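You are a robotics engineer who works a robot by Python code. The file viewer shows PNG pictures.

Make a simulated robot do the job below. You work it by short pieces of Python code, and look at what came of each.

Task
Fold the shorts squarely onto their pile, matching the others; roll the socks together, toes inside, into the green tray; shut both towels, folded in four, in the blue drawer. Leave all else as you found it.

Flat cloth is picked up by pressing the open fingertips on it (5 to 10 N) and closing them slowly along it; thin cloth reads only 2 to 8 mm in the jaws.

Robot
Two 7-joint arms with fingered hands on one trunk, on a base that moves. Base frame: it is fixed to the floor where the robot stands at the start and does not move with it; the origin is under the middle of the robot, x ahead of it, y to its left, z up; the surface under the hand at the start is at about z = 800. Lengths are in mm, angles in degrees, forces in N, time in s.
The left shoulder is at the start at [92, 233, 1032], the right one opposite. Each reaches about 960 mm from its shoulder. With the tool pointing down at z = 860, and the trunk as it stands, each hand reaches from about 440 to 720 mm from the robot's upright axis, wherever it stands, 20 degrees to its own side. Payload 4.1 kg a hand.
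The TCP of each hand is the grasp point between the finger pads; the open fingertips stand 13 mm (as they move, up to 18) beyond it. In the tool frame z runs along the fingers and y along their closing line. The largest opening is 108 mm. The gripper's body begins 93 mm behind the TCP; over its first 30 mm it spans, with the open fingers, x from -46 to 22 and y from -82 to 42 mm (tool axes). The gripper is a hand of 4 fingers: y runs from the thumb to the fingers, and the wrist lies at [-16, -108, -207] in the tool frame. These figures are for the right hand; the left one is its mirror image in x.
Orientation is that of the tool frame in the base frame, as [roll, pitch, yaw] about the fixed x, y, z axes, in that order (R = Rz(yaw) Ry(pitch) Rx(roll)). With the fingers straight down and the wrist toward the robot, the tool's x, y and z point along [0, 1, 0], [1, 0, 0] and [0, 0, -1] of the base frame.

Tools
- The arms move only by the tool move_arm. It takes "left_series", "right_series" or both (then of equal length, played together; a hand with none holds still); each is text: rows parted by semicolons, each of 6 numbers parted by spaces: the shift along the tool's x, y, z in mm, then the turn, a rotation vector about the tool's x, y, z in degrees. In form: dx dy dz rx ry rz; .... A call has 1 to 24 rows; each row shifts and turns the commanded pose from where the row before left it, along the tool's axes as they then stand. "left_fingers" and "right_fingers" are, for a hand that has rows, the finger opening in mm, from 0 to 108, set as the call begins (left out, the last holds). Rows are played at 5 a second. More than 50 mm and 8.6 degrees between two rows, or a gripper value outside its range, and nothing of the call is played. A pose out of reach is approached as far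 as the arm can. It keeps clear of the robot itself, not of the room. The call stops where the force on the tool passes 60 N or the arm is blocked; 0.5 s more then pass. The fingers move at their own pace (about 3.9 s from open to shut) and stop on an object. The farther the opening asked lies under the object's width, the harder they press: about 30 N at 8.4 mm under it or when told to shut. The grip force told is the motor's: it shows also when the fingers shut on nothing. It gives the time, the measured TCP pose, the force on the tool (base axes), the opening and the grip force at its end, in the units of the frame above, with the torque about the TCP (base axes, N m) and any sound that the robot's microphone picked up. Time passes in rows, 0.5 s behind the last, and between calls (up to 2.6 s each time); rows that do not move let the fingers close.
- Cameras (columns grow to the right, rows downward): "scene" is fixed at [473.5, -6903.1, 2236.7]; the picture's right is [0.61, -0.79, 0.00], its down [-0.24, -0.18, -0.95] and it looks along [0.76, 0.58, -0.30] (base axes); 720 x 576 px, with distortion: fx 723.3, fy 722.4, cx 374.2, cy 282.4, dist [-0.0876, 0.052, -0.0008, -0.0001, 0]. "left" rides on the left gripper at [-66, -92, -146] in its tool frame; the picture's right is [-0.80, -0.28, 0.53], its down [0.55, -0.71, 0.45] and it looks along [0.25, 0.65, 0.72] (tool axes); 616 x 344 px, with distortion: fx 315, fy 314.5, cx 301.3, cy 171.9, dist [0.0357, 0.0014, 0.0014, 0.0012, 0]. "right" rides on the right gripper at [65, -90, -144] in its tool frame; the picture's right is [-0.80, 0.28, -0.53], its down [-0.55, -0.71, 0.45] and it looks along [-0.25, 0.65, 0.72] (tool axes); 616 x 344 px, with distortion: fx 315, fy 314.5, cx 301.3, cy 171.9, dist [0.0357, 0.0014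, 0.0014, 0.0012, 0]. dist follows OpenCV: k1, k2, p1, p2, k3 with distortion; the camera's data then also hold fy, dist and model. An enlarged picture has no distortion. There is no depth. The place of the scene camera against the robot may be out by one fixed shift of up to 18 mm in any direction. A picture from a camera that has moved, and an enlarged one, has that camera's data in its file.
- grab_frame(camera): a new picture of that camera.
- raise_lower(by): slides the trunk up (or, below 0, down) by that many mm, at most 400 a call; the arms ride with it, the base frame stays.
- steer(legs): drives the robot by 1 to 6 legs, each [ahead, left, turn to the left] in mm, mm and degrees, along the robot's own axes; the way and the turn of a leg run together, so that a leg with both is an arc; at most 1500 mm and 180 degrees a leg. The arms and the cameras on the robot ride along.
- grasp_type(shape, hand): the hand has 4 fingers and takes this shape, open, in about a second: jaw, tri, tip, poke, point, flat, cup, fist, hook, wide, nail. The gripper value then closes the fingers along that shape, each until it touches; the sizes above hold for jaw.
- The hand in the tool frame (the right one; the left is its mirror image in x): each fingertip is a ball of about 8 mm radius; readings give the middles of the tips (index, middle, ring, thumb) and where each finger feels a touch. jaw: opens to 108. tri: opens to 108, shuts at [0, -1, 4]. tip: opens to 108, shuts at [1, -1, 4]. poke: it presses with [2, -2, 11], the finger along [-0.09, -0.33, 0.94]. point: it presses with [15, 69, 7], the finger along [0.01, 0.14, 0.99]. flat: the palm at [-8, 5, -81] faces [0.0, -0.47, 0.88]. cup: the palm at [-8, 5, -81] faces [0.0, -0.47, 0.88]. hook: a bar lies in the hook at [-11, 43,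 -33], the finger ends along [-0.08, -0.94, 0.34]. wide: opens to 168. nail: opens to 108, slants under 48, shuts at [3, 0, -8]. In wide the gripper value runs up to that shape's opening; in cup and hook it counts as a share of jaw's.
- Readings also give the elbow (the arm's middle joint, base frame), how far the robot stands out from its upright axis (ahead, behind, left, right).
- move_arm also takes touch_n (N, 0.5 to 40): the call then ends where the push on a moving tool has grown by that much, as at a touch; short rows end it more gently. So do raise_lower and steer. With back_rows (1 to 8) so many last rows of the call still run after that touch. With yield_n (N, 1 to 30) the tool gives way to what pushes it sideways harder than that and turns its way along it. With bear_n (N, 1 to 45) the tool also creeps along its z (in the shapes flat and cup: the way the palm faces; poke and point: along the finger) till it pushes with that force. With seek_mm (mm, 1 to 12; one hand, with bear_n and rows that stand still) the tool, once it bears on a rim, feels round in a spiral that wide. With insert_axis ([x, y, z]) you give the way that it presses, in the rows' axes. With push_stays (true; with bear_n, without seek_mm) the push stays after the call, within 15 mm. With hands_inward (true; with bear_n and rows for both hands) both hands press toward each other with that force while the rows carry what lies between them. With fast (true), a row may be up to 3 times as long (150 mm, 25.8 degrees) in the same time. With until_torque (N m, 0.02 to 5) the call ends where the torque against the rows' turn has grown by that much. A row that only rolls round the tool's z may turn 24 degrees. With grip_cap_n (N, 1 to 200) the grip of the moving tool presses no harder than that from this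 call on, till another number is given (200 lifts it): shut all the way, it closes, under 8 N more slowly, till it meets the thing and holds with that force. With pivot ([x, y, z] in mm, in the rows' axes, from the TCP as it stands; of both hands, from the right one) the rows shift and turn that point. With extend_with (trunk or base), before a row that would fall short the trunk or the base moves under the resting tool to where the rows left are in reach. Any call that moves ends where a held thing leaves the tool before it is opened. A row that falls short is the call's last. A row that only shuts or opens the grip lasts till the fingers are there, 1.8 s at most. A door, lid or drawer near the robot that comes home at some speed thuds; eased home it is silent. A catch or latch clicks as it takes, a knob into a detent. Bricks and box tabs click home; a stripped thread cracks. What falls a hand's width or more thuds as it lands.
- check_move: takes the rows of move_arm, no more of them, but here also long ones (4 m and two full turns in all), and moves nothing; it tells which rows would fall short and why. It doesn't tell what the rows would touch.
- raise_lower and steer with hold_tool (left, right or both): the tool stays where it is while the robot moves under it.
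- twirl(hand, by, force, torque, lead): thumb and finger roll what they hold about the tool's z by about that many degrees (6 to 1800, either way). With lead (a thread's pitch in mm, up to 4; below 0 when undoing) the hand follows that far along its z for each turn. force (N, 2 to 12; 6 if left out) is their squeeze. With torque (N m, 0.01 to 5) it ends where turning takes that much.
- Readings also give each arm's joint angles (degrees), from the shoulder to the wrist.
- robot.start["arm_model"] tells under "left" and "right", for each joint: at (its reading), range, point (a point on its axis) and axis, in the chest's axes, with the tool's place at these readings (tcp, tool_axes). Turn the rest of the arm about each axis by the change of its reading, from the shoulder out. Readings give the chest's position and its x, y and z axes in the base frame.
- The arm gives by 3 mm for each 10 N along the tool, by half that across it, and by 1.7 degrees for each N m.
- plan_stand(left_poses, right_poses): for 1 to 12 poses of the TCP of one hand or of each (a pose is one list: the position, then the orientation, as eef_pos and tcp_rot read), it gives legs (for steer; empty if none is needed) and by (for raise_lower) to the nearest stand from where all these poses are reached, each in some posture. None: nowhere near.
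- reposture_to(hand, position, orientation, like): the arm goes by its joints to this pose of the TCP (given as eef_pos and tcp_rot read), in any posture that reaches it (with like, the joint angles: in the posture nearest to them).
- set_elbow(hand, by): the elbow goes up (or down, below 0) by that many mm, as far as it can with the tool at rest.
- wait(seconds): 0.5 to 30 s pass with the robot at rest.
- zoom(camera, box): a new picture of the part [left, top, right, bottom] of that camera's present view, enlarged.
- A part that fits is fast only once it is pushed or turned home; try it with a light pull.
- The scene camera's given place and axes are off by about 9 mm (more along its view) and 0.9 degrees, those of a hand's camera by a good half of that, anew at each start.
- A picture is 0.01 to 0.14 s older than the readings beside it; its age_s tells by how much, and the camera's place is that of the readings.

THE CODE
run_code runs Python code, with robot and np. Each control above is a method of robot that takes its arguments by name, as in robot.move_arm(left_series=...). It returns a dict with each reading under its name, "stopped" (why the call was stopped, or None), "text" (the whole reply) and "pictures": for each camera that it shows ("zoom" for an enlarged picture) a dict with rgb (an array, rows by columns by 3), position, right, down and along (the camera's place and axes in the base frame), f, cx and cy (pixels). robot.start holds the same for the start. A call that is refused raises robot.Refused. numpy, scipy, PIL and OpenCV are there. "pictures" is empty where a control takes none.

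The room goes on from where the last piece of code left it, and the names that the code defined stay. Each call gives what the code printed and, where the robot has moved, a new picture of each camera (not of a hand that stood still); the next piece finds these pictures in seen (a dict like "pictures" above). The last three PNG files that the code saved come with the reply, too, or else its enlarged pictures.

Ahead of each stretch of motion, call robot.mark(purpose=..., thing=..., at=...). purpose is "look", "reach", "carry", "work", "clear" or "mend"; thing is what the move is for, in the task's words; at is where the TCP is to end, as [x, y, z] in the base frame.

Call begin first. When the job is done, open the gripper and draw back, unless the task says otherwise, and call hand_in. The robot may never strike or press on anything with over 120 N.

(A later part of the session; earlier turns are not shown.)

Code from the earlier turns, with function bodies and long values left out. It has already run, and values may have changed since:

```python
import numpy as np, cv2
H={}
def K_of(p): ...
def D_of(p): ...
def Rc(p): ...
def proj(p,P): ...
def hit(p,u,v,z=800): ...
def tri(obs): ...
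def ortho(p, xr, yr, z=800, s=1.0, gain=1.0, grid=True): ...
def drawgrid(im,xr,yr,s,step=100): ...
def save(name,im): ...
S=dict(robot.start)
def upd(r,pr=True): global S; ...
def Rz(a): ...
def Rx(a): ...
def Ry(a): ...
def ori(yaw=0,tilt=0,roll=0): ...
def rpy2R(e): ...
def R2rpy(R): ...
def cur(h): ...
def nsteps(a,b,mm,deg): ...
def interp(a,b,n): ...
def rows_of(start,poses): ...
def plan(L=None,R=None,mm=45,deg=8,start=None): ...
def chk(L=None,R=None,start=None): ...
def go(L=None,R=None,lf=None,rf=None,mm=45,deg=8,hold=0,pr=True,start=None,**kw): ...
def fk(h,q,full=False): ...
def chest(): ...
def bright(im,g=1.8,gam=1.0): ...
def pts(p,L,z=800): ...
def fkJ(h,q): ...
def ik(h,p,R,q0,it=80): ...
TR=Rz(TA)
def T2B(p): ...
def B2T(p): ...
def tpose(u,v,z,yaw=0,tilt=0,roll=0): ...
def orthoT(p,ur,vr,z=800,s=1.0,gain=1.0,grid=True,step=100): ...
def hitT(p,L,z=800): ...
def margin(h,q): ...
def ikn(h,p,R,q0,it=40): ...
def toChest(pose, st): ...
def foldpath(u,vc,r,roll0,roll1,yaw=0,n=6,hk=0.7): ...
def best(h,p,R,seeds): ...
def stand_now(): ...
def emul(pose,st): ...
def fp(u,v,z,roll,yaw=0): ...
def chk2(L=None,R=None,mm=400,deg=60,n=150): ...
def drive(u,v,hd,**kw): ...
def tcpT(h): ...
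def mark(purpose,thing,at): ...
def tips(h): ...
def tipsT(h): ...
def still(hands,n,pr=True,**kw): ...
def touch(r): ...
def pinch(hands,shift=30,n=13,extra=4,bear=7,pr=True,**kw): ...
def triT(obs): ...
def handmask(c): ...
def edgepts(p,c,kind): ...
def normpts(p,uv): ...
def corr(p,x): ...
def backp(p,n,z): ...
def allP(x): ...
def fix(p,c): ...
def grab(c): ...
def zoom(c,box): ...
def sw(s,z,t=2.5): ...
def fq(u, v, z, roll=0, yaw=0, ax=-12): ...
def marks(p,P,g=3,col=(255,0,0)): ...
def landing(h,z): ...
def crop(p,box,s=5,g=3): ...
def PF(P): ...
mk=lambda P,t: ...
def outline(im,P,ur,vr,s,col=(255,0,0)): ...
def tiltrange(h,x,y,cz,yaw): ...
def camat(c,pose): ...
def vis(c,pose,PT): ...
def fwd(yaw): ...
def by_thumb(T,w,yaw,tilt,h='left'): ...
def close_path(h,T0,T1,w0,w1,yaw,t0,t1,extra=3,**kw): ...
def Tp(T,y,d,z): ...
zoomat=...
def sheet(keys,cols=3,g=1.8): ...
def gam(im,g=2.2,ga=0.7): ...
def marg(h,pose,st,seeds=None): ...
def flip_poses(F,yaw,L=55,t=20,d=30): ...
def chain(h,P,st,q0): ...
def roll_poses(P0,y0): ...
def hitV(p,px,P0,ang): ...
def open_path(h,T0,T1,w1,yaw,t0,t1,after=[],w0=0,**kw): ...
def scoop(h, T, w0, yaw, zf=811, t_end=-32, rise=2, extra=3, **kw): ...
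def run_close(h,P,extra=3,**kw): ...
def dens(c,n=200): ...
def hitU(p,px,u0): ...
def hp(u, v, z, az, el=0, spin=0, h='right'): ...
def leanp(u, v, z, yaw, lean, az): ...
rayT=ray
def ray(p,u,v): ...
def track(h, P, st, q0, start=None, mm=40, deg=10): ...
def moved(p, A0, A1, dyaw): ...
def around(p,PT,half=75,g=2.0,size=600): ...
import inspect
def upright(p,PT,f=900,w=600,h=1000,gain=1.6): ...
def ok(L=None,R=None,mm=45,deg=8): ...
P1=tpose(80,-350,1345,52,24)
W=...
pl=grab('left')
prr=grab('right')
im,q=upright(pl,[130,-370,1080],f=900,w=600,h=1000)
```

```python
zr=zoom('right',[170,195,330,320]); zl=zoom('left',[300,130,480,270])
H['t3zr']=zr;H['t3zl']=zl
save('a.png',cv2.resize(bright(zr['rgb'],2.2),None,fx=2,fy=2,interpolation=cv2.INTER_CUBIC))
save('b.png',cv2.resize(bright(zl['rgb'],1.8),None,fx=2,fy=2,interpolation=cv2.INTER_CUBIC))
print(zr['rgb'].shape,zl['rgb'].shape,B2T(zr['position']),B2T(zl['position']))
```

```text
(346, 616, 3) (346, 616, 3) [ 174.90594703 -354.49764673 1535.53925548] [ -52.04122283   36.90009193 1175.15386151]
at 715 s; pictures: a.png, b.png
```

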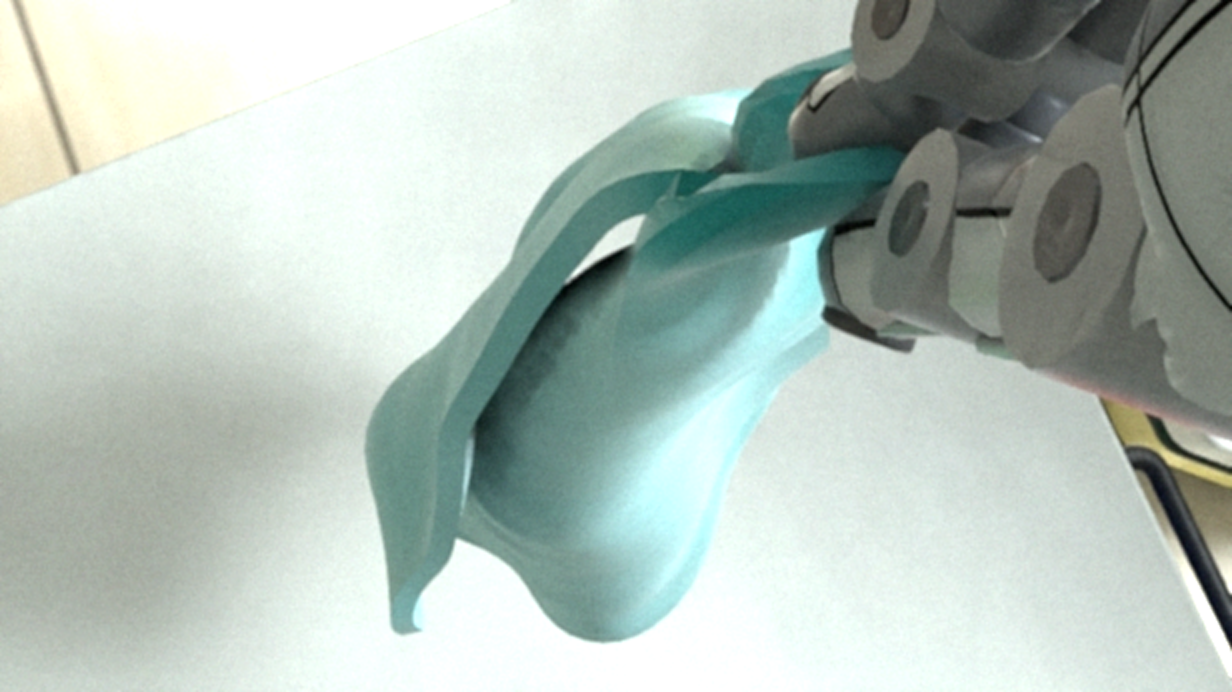

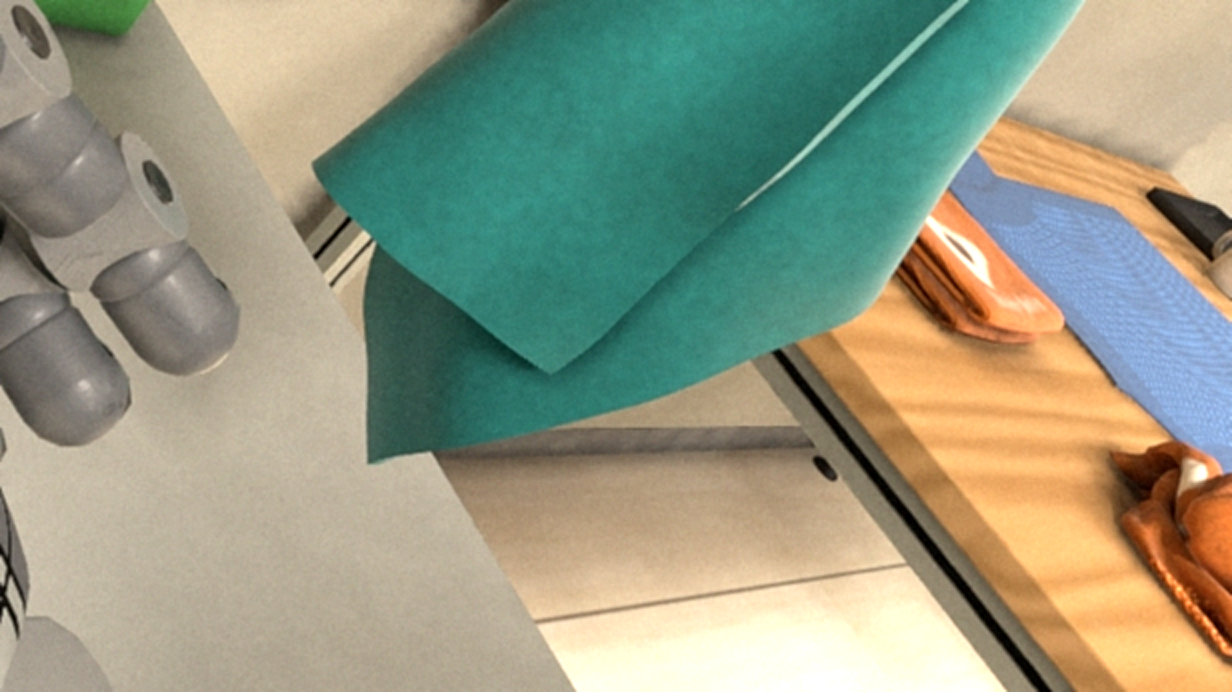

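```python
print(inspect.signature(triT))
print('c4',triT([(zl,276,186.5),(zr,414,172)]))
print('fold',triT([(zl,157.5,82.5),(zr,302,320)]))
o,d=rayT(zl,(276,186.5)); 
pts=[]
for t in np.arange(350,520,10):
    P=o+d*t; pts.append((P.round(0),(proj(zr,T2B(P))[0]*2).round(0)))
for a in pts: print(a)
q['dist']=np.zeros(5)
print('c3',triT([(q,108,393),(zr,205,315)]))
save('a.png',orthoT(zr,(40,260),(-480,-280),z=980,s=4,gain=2.0,step=20))
```

```text
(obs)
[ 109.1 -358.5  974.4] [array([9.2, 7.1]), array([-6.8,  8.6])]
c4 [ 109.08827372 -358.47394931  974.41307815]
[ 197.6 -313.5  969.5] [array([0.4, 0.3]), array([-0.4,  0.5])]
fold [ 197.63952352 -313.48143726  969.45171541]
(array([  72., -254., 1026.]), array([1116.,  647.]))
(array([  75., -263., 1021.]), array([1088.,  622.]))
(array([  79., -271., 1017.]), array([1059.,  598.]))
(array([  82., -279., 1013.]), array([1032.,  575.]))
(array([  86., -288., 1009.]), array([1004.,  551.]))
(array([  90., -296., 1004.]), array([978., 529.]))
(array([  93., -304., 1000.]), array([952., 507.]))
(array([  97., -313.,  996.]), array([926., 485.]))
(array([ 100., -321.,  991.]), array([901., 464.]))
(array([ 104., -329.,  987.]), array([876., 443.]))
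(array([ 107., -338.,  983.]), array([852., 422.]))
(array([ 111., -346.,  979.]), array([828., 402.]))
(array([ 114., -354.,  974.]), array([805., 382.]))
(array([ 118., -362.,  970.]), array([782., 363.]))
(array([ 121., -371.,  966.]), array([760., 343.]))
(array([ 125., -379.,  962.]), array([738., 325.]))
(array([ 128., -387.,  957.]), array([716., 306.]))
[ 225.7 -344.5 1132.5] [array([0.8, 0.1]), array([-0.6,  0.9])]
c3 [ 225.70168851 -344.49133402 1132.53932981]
at 715 s; pictures: a.png
```

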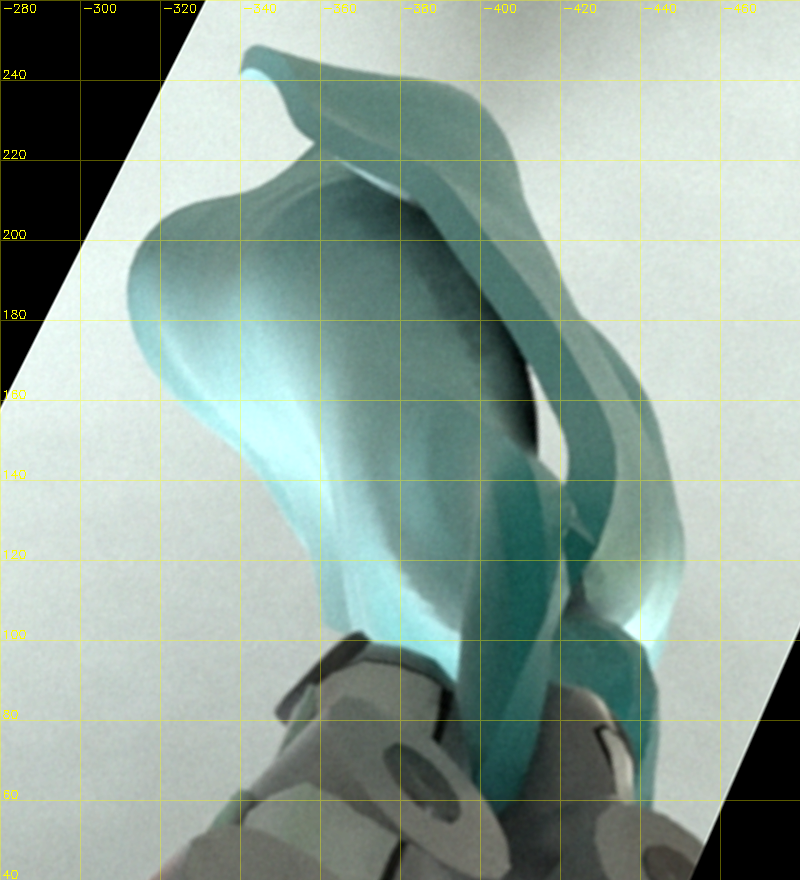

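```python
WR=[leanp(130,-355,1345,-175,26,0),leanp(130,-340,1345,-205,26,0)]
C=np.array([131,-316,990.])
for az in (-35,-50,-65):
    a=hp(0,0,0,az,15,0,'left'); zt=TR.T@a[1][:,2]
    pre=hp(*(C-zt*110),az,15,0,'left'); fin=hp(*(C+zt*18),az,15,0,'left')
    print(az,np.round(C-zt*110)); r=chk2(L=[pre,fin],R=[WR[1],WR[1]],mm=60,deg=12,n=250)
    print(track('left',[pre,fin,tpose(40,-150,1185,-10,25)],stand_now(),S['left_joint angles']))
```

```text
-35 [  44. -255. 1018.]
    9 rows: left hand would fall short: row 6 (row 6: joint 6, 7 at its end (1 is at the shoulder); short by 4.0 mm and 2.0 degrees; another posture of the arm reaches the last pose; with extend_with the robot looks for a place from which the rows are in reach)
([-6, 1, -174], [153, 12, -146, 140, 50, -70, -171])
-50 [  63. -235. 1018.]
    9 rows: every row is in reach
([1, -21, -23], [133, 75, -110, 139, -127, 59, -81])
-65 [  86. -220. 1018.]
    9 rows: every row is in reach
([13, 5, 4], [67, 65, -28, 138, -126, 94, -114])
at 715 s; pictures: scene
```

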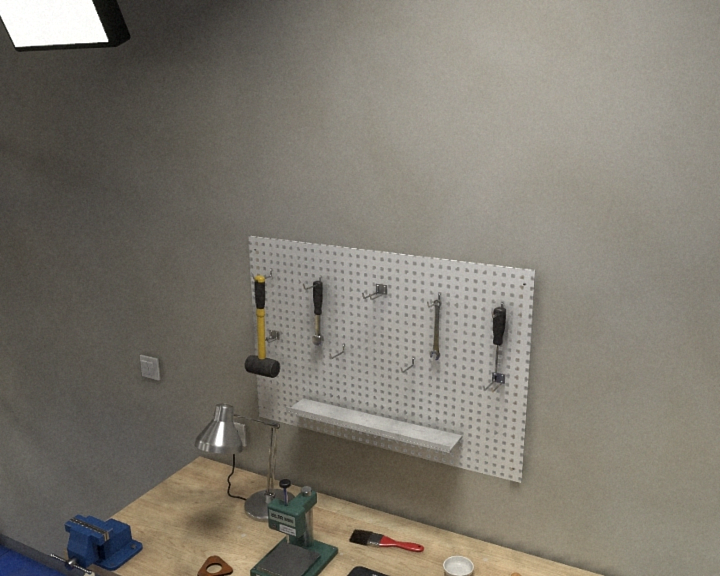

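```python
WR=[leanp(145,-355,1345,-180,26,0),leanp(160,-345,1345,-222,26,0)]
C=np.array([168,-323,990.]); az=-68
a=hp(0,0,0,az,15,0,'left'); zt=TR.T@a[1][:,2]
pre=hp(*(C-zt*125),az,15,0,'left'); mid=hp(60,-140,1045,-84,18,0,'left')
if ok(L=[mid,pre],R=WR):
    mark('reach','teal towel',pre[0])
    r=go(L=[mid,pre],R=WR,lf=42,mm=25,deg=6,hold=8)
    print(tcpT('right'),tcpT('left'))
    pl=grab('left'); H['t4l']=pl
    zr=zoomat('right',[168,-340,1000],80); zl=zoomat('left',[168,-323,985],100)
    H['t4zr']=zr;H['t4zl']=zl
    save('a.png',cv2.resize(bright(zr['rgb'],2.0),None,fx=2,fy=2,interpolation=cv2.INTER_CUBIC))
    save('b.png',cv2.resize(bright(zl['rgb'],1.8),None,fx=2,fy=2,interpolation=cv2.INTER_CUBIC))
```

```text
t 719.8 stopped None
  left [346.7, -184.0, 1021.3] [179.6, 74.6, 122.5] F [0.7, 1.9, -0.6] w 42.8 gf 0.2 J [61.1, 67.0, -96.2, 122.4, -40.0, -45.8, -159.8]
  right [408.7, -308.3, 1344.9] [-160.0, 16.7, -118.0] F [-0.3, 0.7, 1.0] w 0.0 gf 29.9 J [130.4, 45.3, -115.7, 62.9, -20.6, 83.2, 68.1]
[ 159.8 -345.1 1344.9] [ 122.6 -211.3 1021.3]
at 721 s; pictures: scene, right, left, a.png, b.png
```

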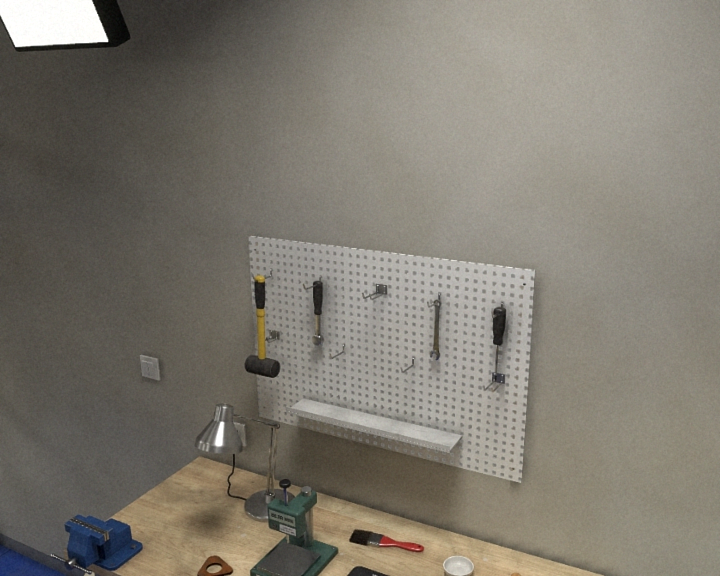

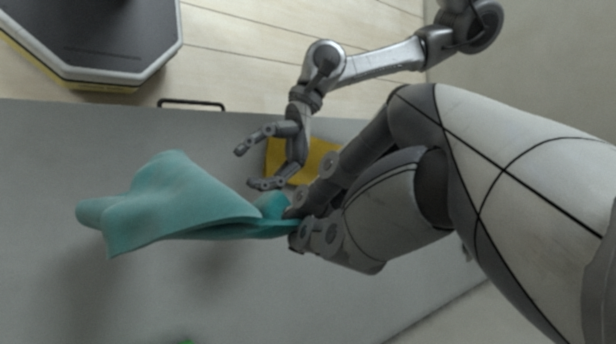

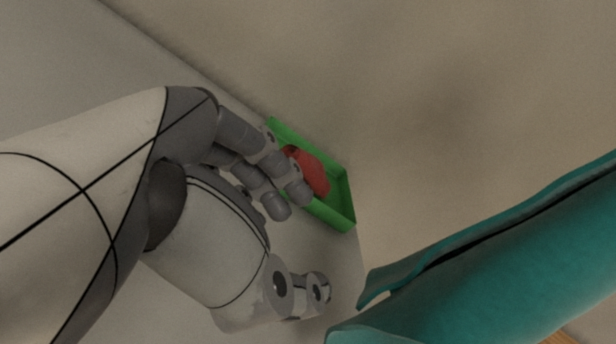

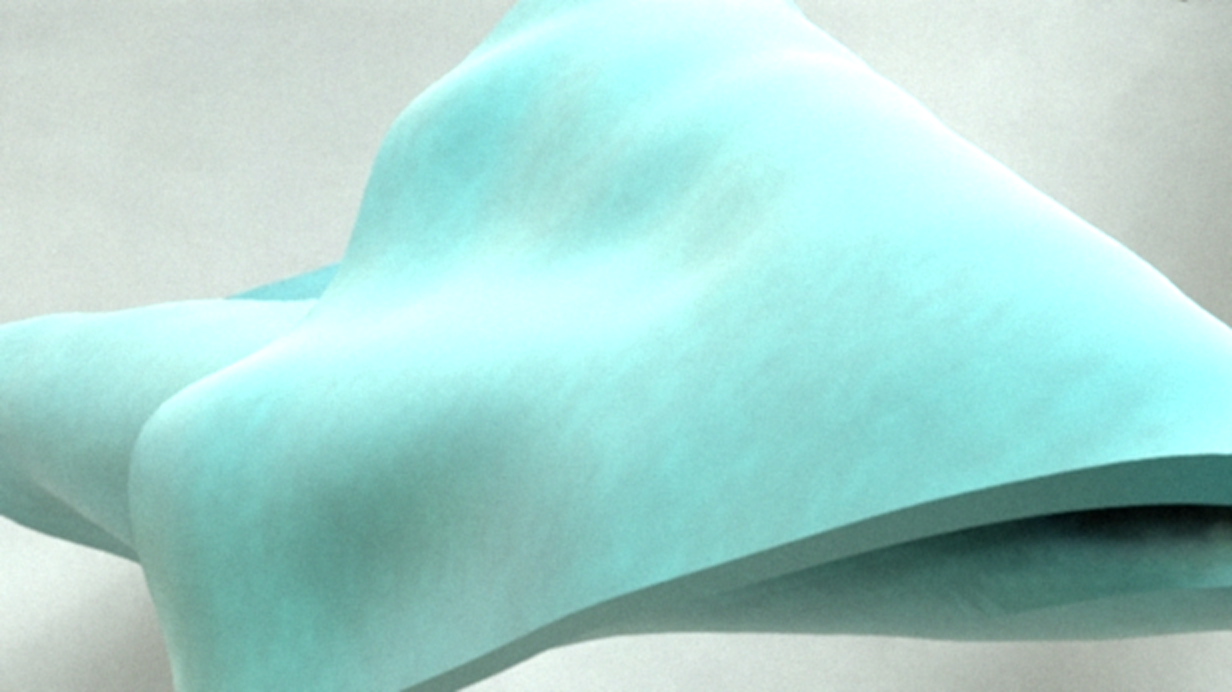

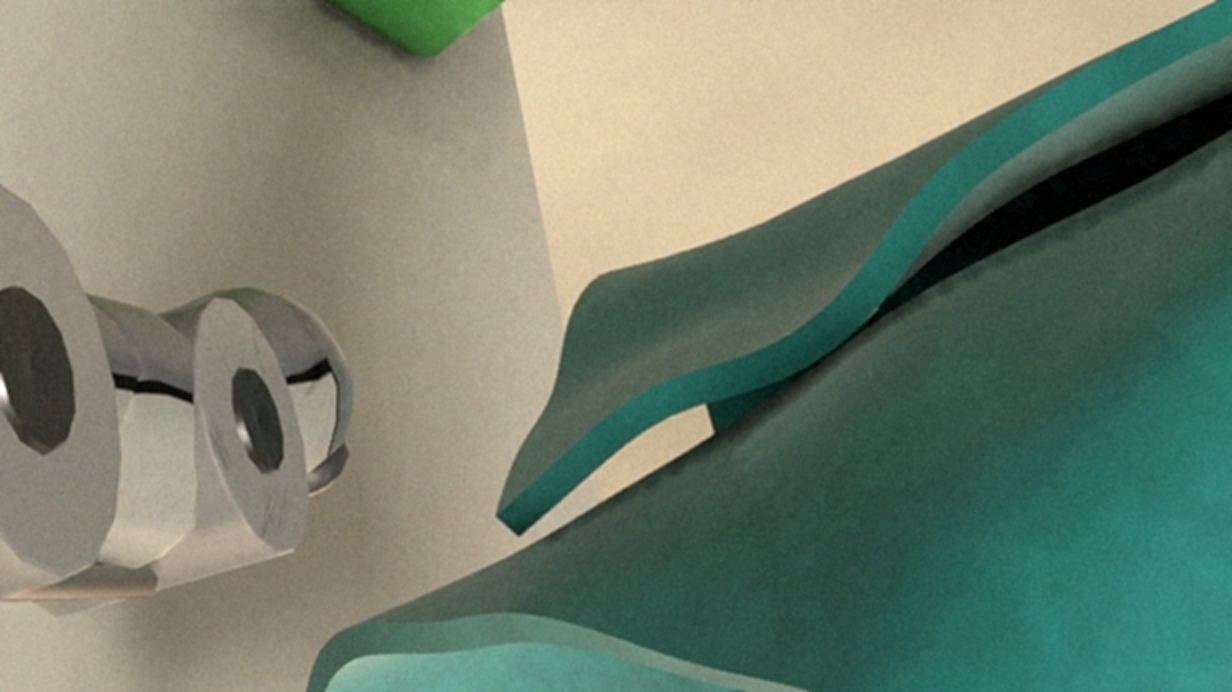

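```python
zl2=zoomat('left',[168,-323,985],100); zl3=zoomat('left',[168,-323,985],100)
o,d=rayT(zl3,(254,262)); print(o,d)
for z in (990,980,975,970,960): print(z,(o+d*(z-o[2])/d[2]).round(1))
pr4=grab('right'); H['t4r']=pr4
save('a.png',np.hstack([bright(zl2['rgb'],1.8),bright(zl3['rgb'],1.8)]))
im=orthoT(pr4,(20,260),(-520,-180),z=975,s=3,gain=1.7,step=20)
save('b.png',im)
im,q=upright(grab('left'),[160,-350,1030],f=600,w=700,h=900); save('c.png',im)
print(B2T(pr4['position']))
```

```text
[  -9.49349048 -131.45079787 1124.22472862] [ 0.54347372 -0.63601612 -0.54783191]
990 [ 123.7 -287.3  990. ]
980 [ 133.6 -298.9  980. ]
975 [ 138.5 -304.7  975. ]
970 [ 143.5 -310.5  970. ]
960 [ 153.4 -322.1  960. ]
[ 122.87169668 -465.33803492 1495.2627724 ]
at 721 s; pictures: a.png, b.png, c.png
```

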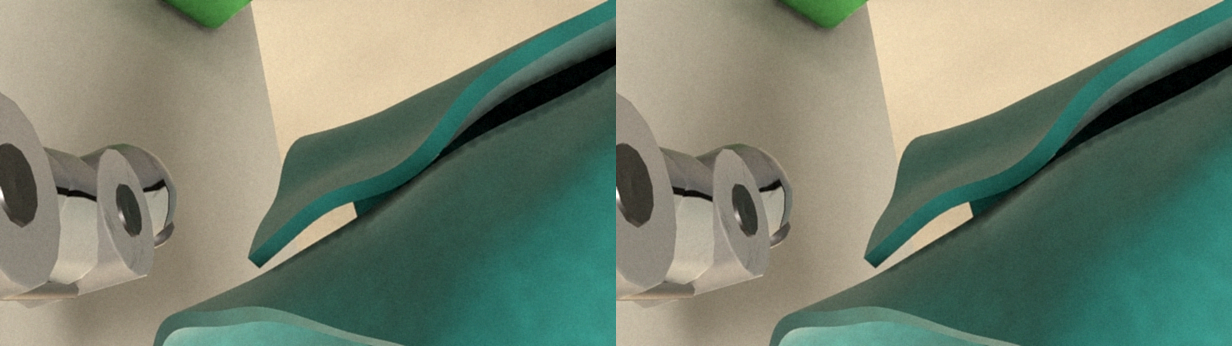

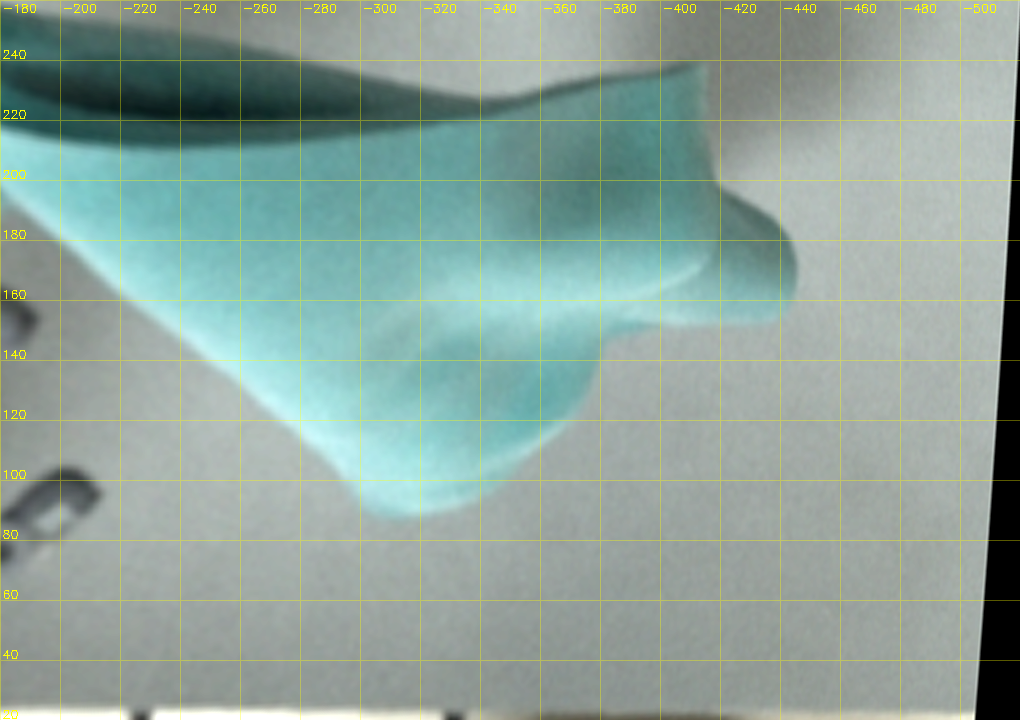

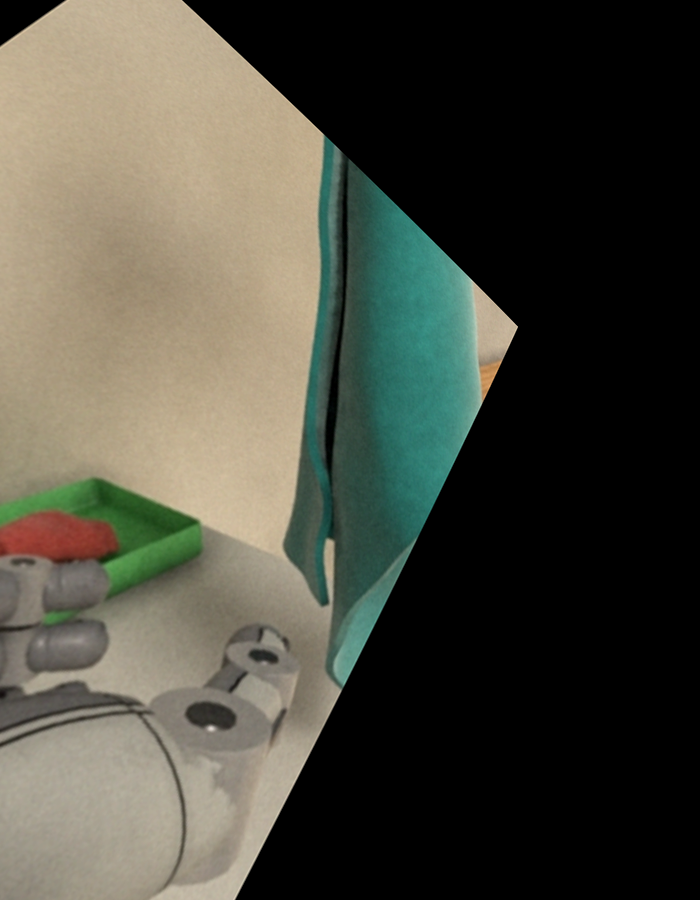

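```python
def hpt(T,w,az,el,h='left',spin=0):
    # pose with thumb ball at table point T
    R=hp(0,0,0,az,el,spin,h)[1]; loc=np.array([(2 if h=='left' else -2),-(w/2+8),3.3])
    return (T2B(T)-R@loc,R)
print(tipsT('left'))
C=np.array([148,-316,966.]); dA=np.array([*fwd(-50),0]); nL=np.array([*fwd(40),0])
for az,el,off,back,dz in ((-80,8,-8,60,18),(-85,8,-10,55,18),(-78,5,0,60,18),(-85,15,-10,55,18),(-75,5,10,60,18)):
    T=C-dA*back+nL*off+[0,0,dz]; P=hpt(T,42,az,el); cm=camat('left',P); oc=B2T(cm['position'])
    v=C-oc; v/=np.linalg.norm(v)
    print(az,el,off,'TCP',B2T(P[0]).round(0),'cam',oc.round(0),'off plane',((oc-C)@nL).round(0),'angle',np.degrees(np.arccos(v@d)).round(1),'px',proj(cm,T2B(C))[0].round(0),'thumb px',proj(cm,T2B(T))[0].round(0), ok(L=[P,hpt(C+dA*18-nL*12+[0,0,18],42,az,el)]))
```

```text
[[ 151.8 -206.2 1028.4]
 [ 148.7 -201.8 1011.2]
 [ 146.3 -193.7  994.5]
 [  96.4 -223.9 1018.8]]
-80 8 -8 TCP [ 131. -267.  986.] cam [  17. -150. 1073.] off plane 6.0 angle 6.7 px [321. 258.] thumb px [315. 286.] True
-85 8 -10 TCP [ 134. -275.  986.] cam [  30. -148. 1073.] off plane 17.0 angle 7.3 px [313. 252.] thumb px [315. 286.] True
-78 5 0 TCP [ 137. -261.  986.] cam [  18. -144. 1066.] off plane 11.0 angle 9.0 px [326. 271.] thumb px [315. 286.] True
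-85 15 -10 TCP [ 134. -275.  987.] cam [  31. -160. 1089.] off plane 11.0 angle 3.2 px [319. 249.] thumb px [315. 286.] True
-75 5 10 TCP [ 144. -253.  986.] cam [  19. -142. 1066.] off plane 13.0 angle 9.2 px [336. 288.] thumb px [315. 286.] True
at 721 s; pictures: scene
```

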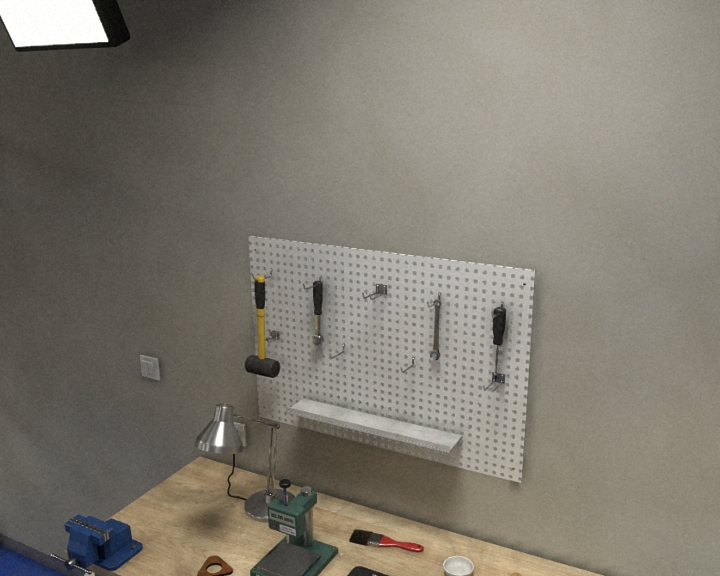

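```python
H['t4zl']=zl3
P=hpt(C-dA*62+nL*-7+[0,0,18],42,-80,7)
mark('reach','teal towel',P[0])
r=go(L=[P],mm=20,deg=5,hold=2)
print(tipsT('left'))
zl5=zoomat('left',C+[0,0,10],70); H['t5zl']=zl5
save('a.png',cv2.resize(bright(zl5['rgb'],1.8),None,fx=2,fy=2,interpolation=cv2.INTER_CUBIC))
```

```text
t 723.0 stopped None
  left [365.0, -235.3, 986.9] [178.3, 83.2, 109.3] F [0.8, 3.2, -0.6] w 42.8 gf 0.0 J [52.4, 57.6, -85.0, 105.1, -68.1, -29.8, -135.7]
  right [408.8, -308.4, 1344.9] [-160.0, 16.7, -118.0] F [0.8, 1.1, 0.9] w 0.0 gf 30.1 J [130.4, 45.3, -115.7, 63.0, -20.6, 83.2, 68.1]
[[ 160.2 -265.1  994.9]
 [ 158.6 -262.7  977.1]
 [ 158.4 -256.8  959.3]
 [ 102.6 -272.4  984.6]]
at 723 s; pictures: scene, left, a.png
```

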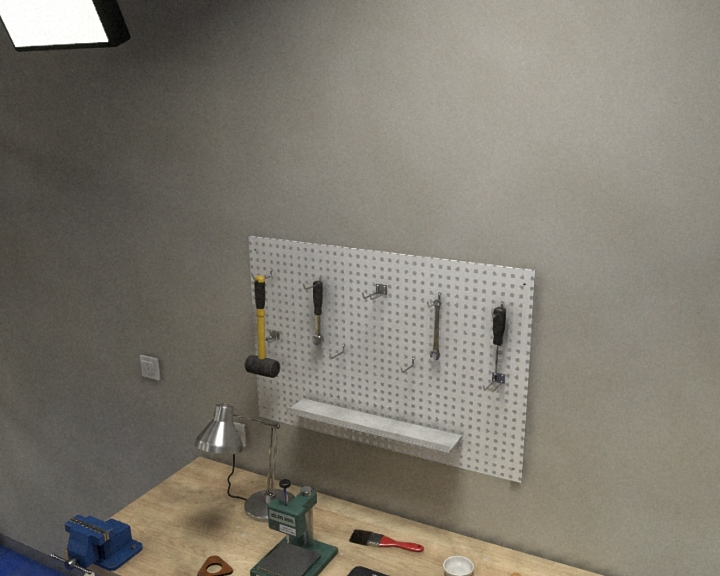

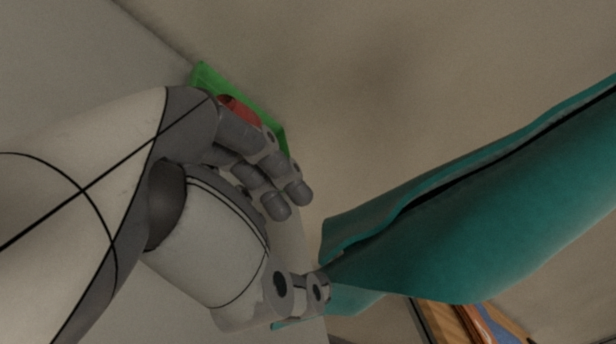

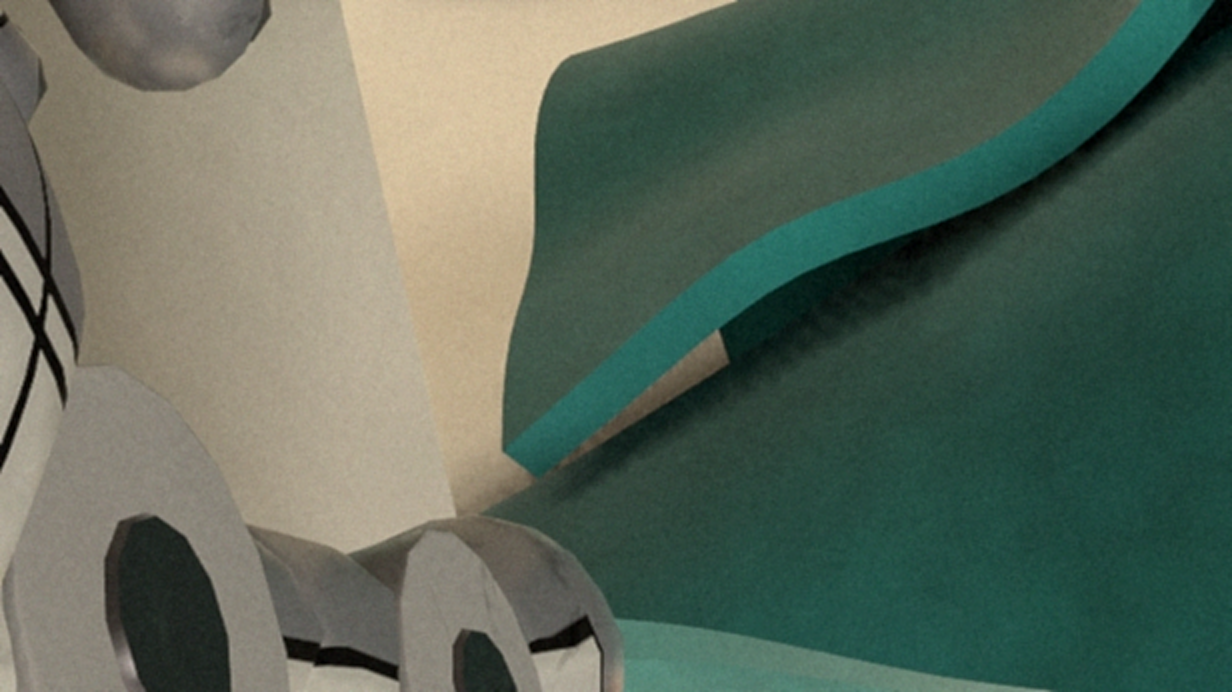

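```python
a4=H['t4zl']
print('corner L',triT([(a4,497/2,516/2),(zl5,503/2,451/2)]))
print('corner R',triT([(a4,520/2,535/2),(zl5,538/2,477/2)]))
print('fold far',triT([(a4,603/2,274/2),(zl5,566/2,60/2)]))
print('inner',triT([(a4,706/2,404/2),(zl5,718/2,330/2)]))
print('edge bump',triT([(a4,665/2,385/2),(zl5,740/2,250/2)]))
im,q=upright(grab('left'),[148,-316,990],f=700,w=700,h=900); save('c.png',im)
print(B2T(zl5['position']))
```

```text
[ 153.5 -322.1  958.3] [array([1.1, 6.6]), array([-1.9, -9.9])]
corner L [ 153.4890937 -322.0925259  958.3303357]
[ 151.6 -325.4  959.1] [array([1. , 6.4]), array([-1.8, -9.6])]
corner R [ 151.61318703 -325.36636201  959.09339353]
[ 228.3 -369.4  950.2] [array([-1.1, -1.9]), array([1.6, 2.9])]
fold far [ 228.34697017 -369.39762376  950.20846195]
[ 214.6 -401.8  942.4] [array([ 1.6, 12.1]), array([ -2.3, -17.4])]
inner [ 214.59934394 -401.78788365  942.37550513]
[ 174.9 -344.2  975.4] [array([1.8, 7.5]), array([ -2.8, -11. ])]
edge bump [ 174.87070102 -344.24367729  975.44301965]
[  15.54272598 -146.01878233 1069.95940804]
at 723 s; pictures: c.png
```

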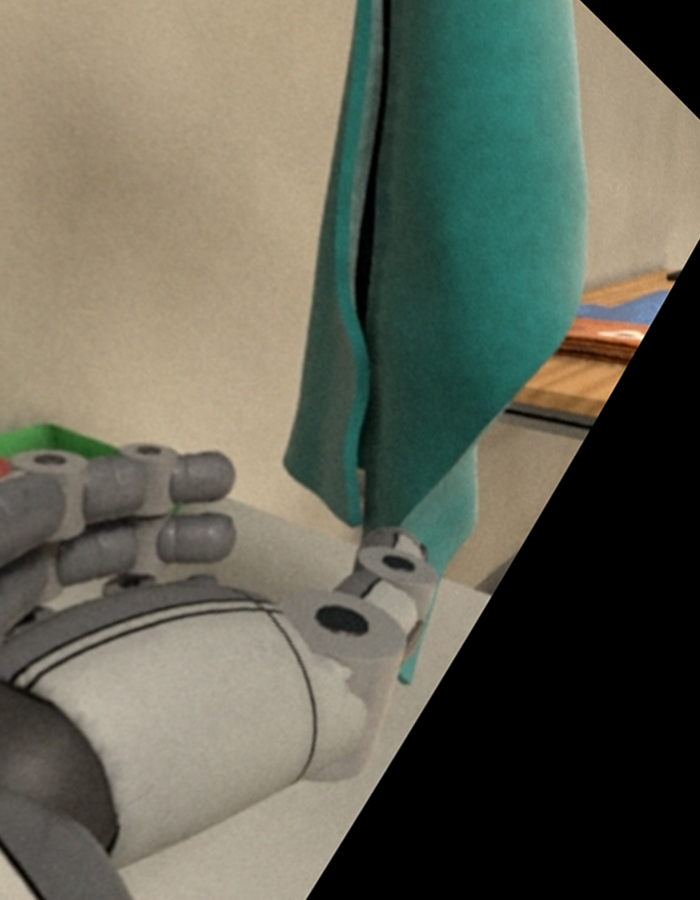

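```python
im=cv2.resize(bright(a4['rgb'],1.8),None,fx=2,fy=2,interpolation=cv2.INTER_CUBIC)
for px,col in (((622,620),(255,0,0)),((800,646),(255,255,0)),((1000,685),(255,0,255))):
    o,d=rayT(zl5,(px[0]/2,px[1]/2))
    for t in range(160,300,10):
        P=o+d*t; uv=proj(a4,T2B(P))[0]*2
        cv2.circle(im,(int(uv[0]),int(uv[1])),3,col,-1); cv2.putText(im,str(t),(int(uv[0])+4,int(uv[1])),0,0.4,col,1)
    print([ (t,(o+d*t).round(0).tolist()) for t in (190,210,230,250)])
save('a.png',im)
pr5=grab('right'); zr=zoom('right',[120,120,300,230]); H['t5zr']=zr
save('b.png',orthoT(zr,(40,200),(-400,-200),z=975,s=5,gain=1.5,step=20))
```

```text
[(190, [109.0, -288.0, 985.0]), (210, [119.0, -303.0, 977.0]), (230, [129.0, -318.0, 968.0]), (250, [139.0, -333.0, 959.0])]
[(190, [105.0, -295.0, 993.0]), (210, [115.0, -311.0, 985.0]), (230, [124.0, -326.0, 977.0]), (250, [133.0, -342.0, 969.0])]
[(190, [100.0, -302.0, 1002.0]), (210, [109.0, -319.0, 995.0]), (230, [118.0, -335.0, 988.0]), (250, [127.0, -352.0, 981.0])]
at 723 s; pictures: a.png, b.png
```

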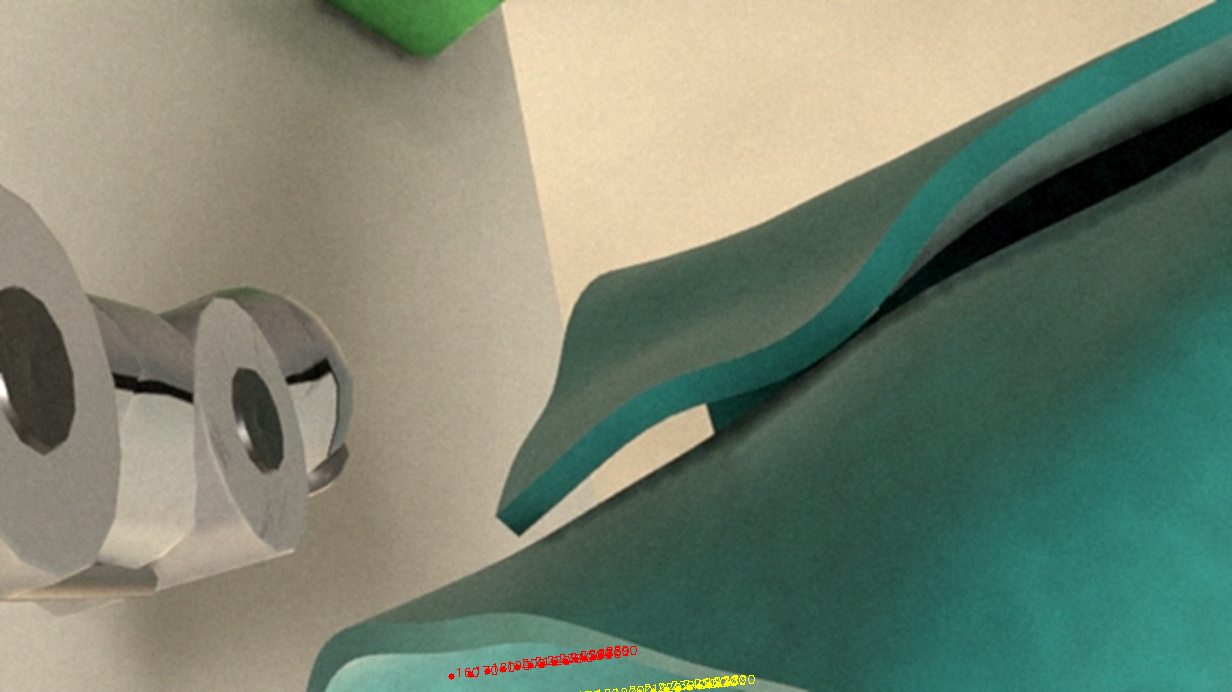

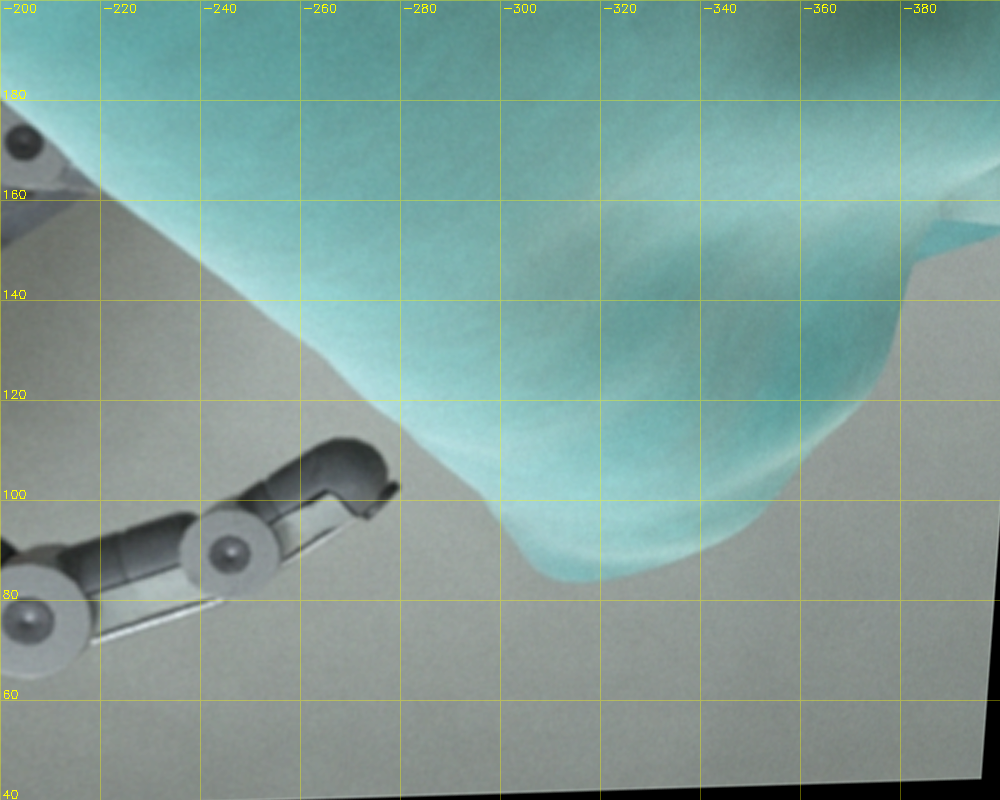

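```python
C=np.array([152.5,-324,959.])
T1=C-dA*20-nL*12+[0,0,19]; T2=C+dA*18-nL*11+[0,0,19]
P1=hpt(T1,42,-80,7); P2=hpt(T2,42,-80,7)
mark('reach','teal towel',P2[0])
r=go(L=[P1,P2],mm=12,deg=5,hold=1)
print(tipsT('left'))
zl6=zoomat('left',T2+[10,0,0],80); H['t6zl']=zl6
save('a.png',cv2.resize(bright(zl6['rgb'],2.0),None,fx=2,fy=2,interpolation=cv2.INTER_CUBIC))
```

```text
t 725.5 stopped None
  left [430.1, -295.4, 980.2] [-180.0, 82.8, 110.9] F [0.4, 2.7, -1.2] w 42.8 gf 0.0 J [57.2, 45.7, -85.6, 94.1, -61.3, -28.4, -139.6]
  right [408.6, -309.0, 1345.0] [-160.0, 16.7, -118.0] F [2.0, 1.7, 0.6] w 0.0 gf 30.8 J [130.5, 45.4, -115.7, 63.1, -20.6, 83.2, 68.2]
[[ 212.7 -336.6  988. ]
 [ 210.9 -334.1  970.3]
 [ 210.7 -328.1  952.5]
 [ 155.  -343.8  978. ]]
at 726 s; pictures: scene, left, a.png
```

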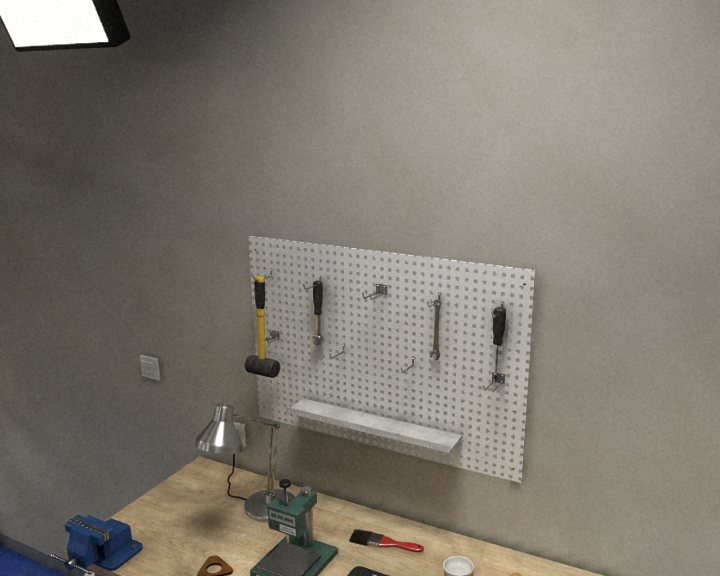

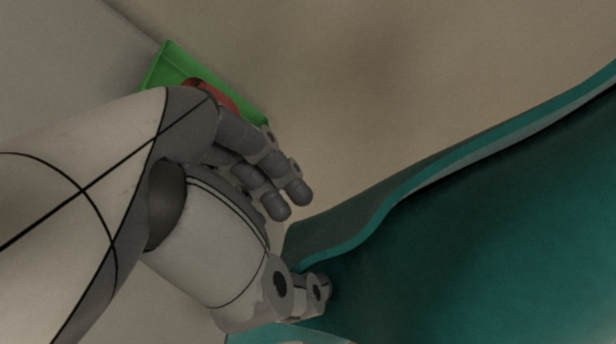

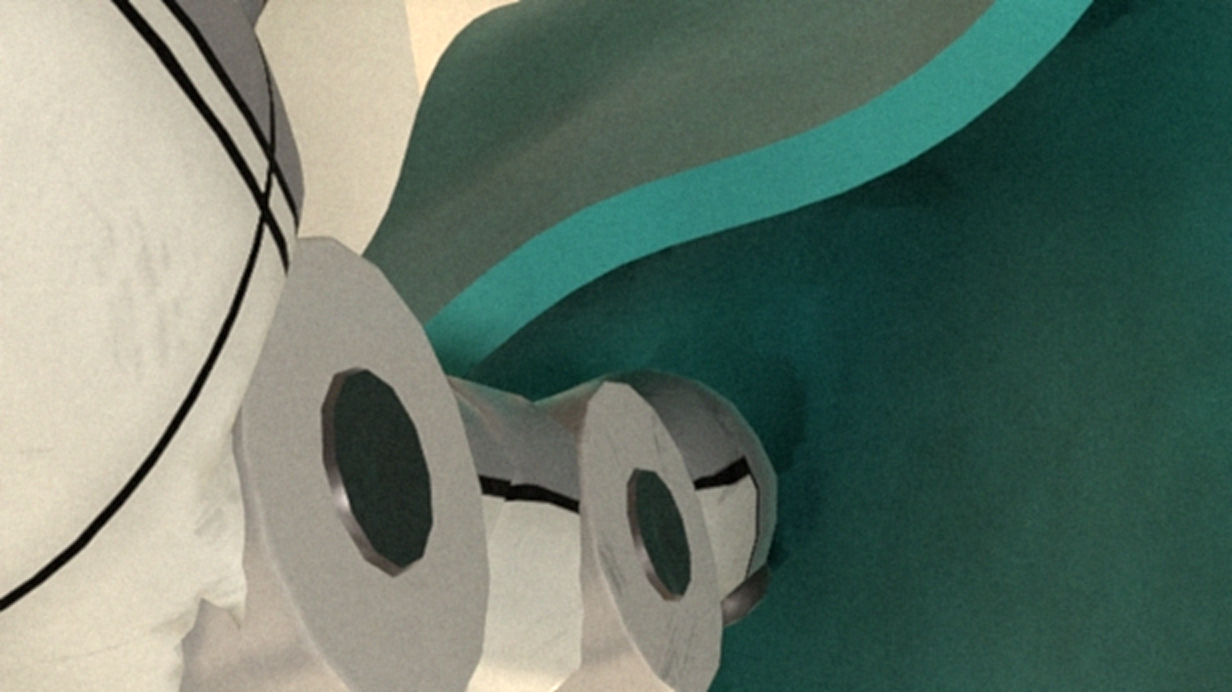

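```python
im=cv2.resize(bright(zl6['rgb'],2.0),None,fx=2,fy=2,interpolation=cv2.INTER_CUBIC)
# edge points from view 5, assumed at the corner's horizontal distance
o5=B2T(zl5['position']); D=np.linalg.norm((C-o5)[:2])
for px in ((520,464),(640,370),(760,268),(870,220),(1000,165),(1100,85),(1175,0)):
    o,d=rayT(zl5,(px[0]/2,px[1]/2))
    for dd,col in ((0,(255,0,0)),(15,(255,255,0))):
        P=o+d*(D+dd)/np.linalg.norm(d[:2]); uv=proj(zl6,T2B(P))[0]*2
        cv2.circle(im,(int(uv[0]),int(uv[1])),6,col,-1)
        if dd==0: print(P.round(0))
save('a.png',im)
```

```text
[ 151. -325.  958.]
[ 152. -324.  972.]
[ 153. -323.  986.]
[ 152. -325.  997.]
[ 150. -326. 1008.]
[ 151. -325. 1019.]
[ 152. -324. 1028.]
at 726 s; pictures: a.png
```

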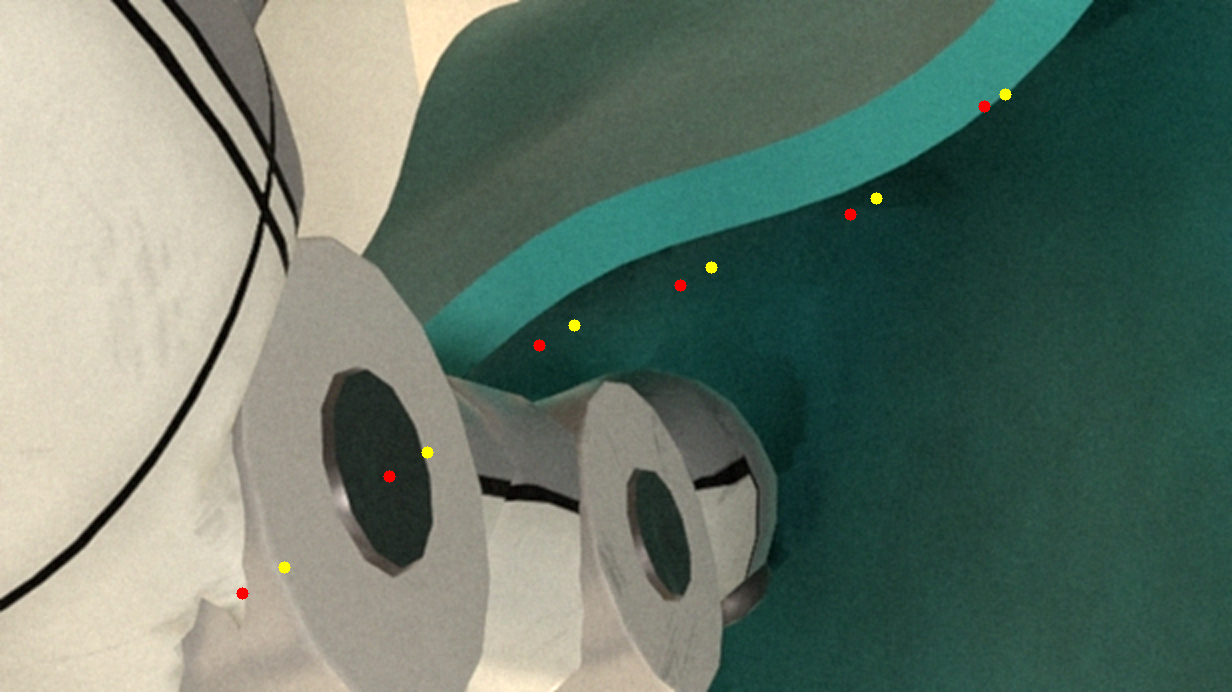

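```python
rows=['0 -2.2 0 0 0 0']*8+['0 0 0 0 0 0']*3
r=upd(robot.move_arm(left_series='; '.join(rows),left_fingers=0))
print(tipsT('left'),tcpT('left'))
zl7=zoomat('left',tcpT('left'),80)
save('a.png',cv2.resize(bright(zl7['rgb'],2.0),None,fx=2,fy=2,interpolation=cv2.INTER_CUBIC))
```

```text
t 728.9 stopped None
  left [414.4, -301.7, 980.7] [-179.2, 82.8, 111.7] F [0.8, 3.8, -0.9] w 0.0 gf 29.7 J [57.1, 46.2, -87.1, 97.5, -58.5, -31.2, -143.1]
  right [408.8, -309.1, 1344.9] [-160.0, 16.7, -118.0] F [2.0, 1.8, 0.5] w 0.0 gf 30.2 J [130.5, 45.4, -115.7, 63.1, -20.6, 83.2, 68.2]
[[ 171.1 -345.3  989.1]
 [ 170.3 -345.1  971.1]
 [ 165.2 -335.8  952.9]
 [ 154.3 -345.8  980. ]] [ 166.6 -339.7  980.7]
at 730 s; pictures: scene, left, a.png
```

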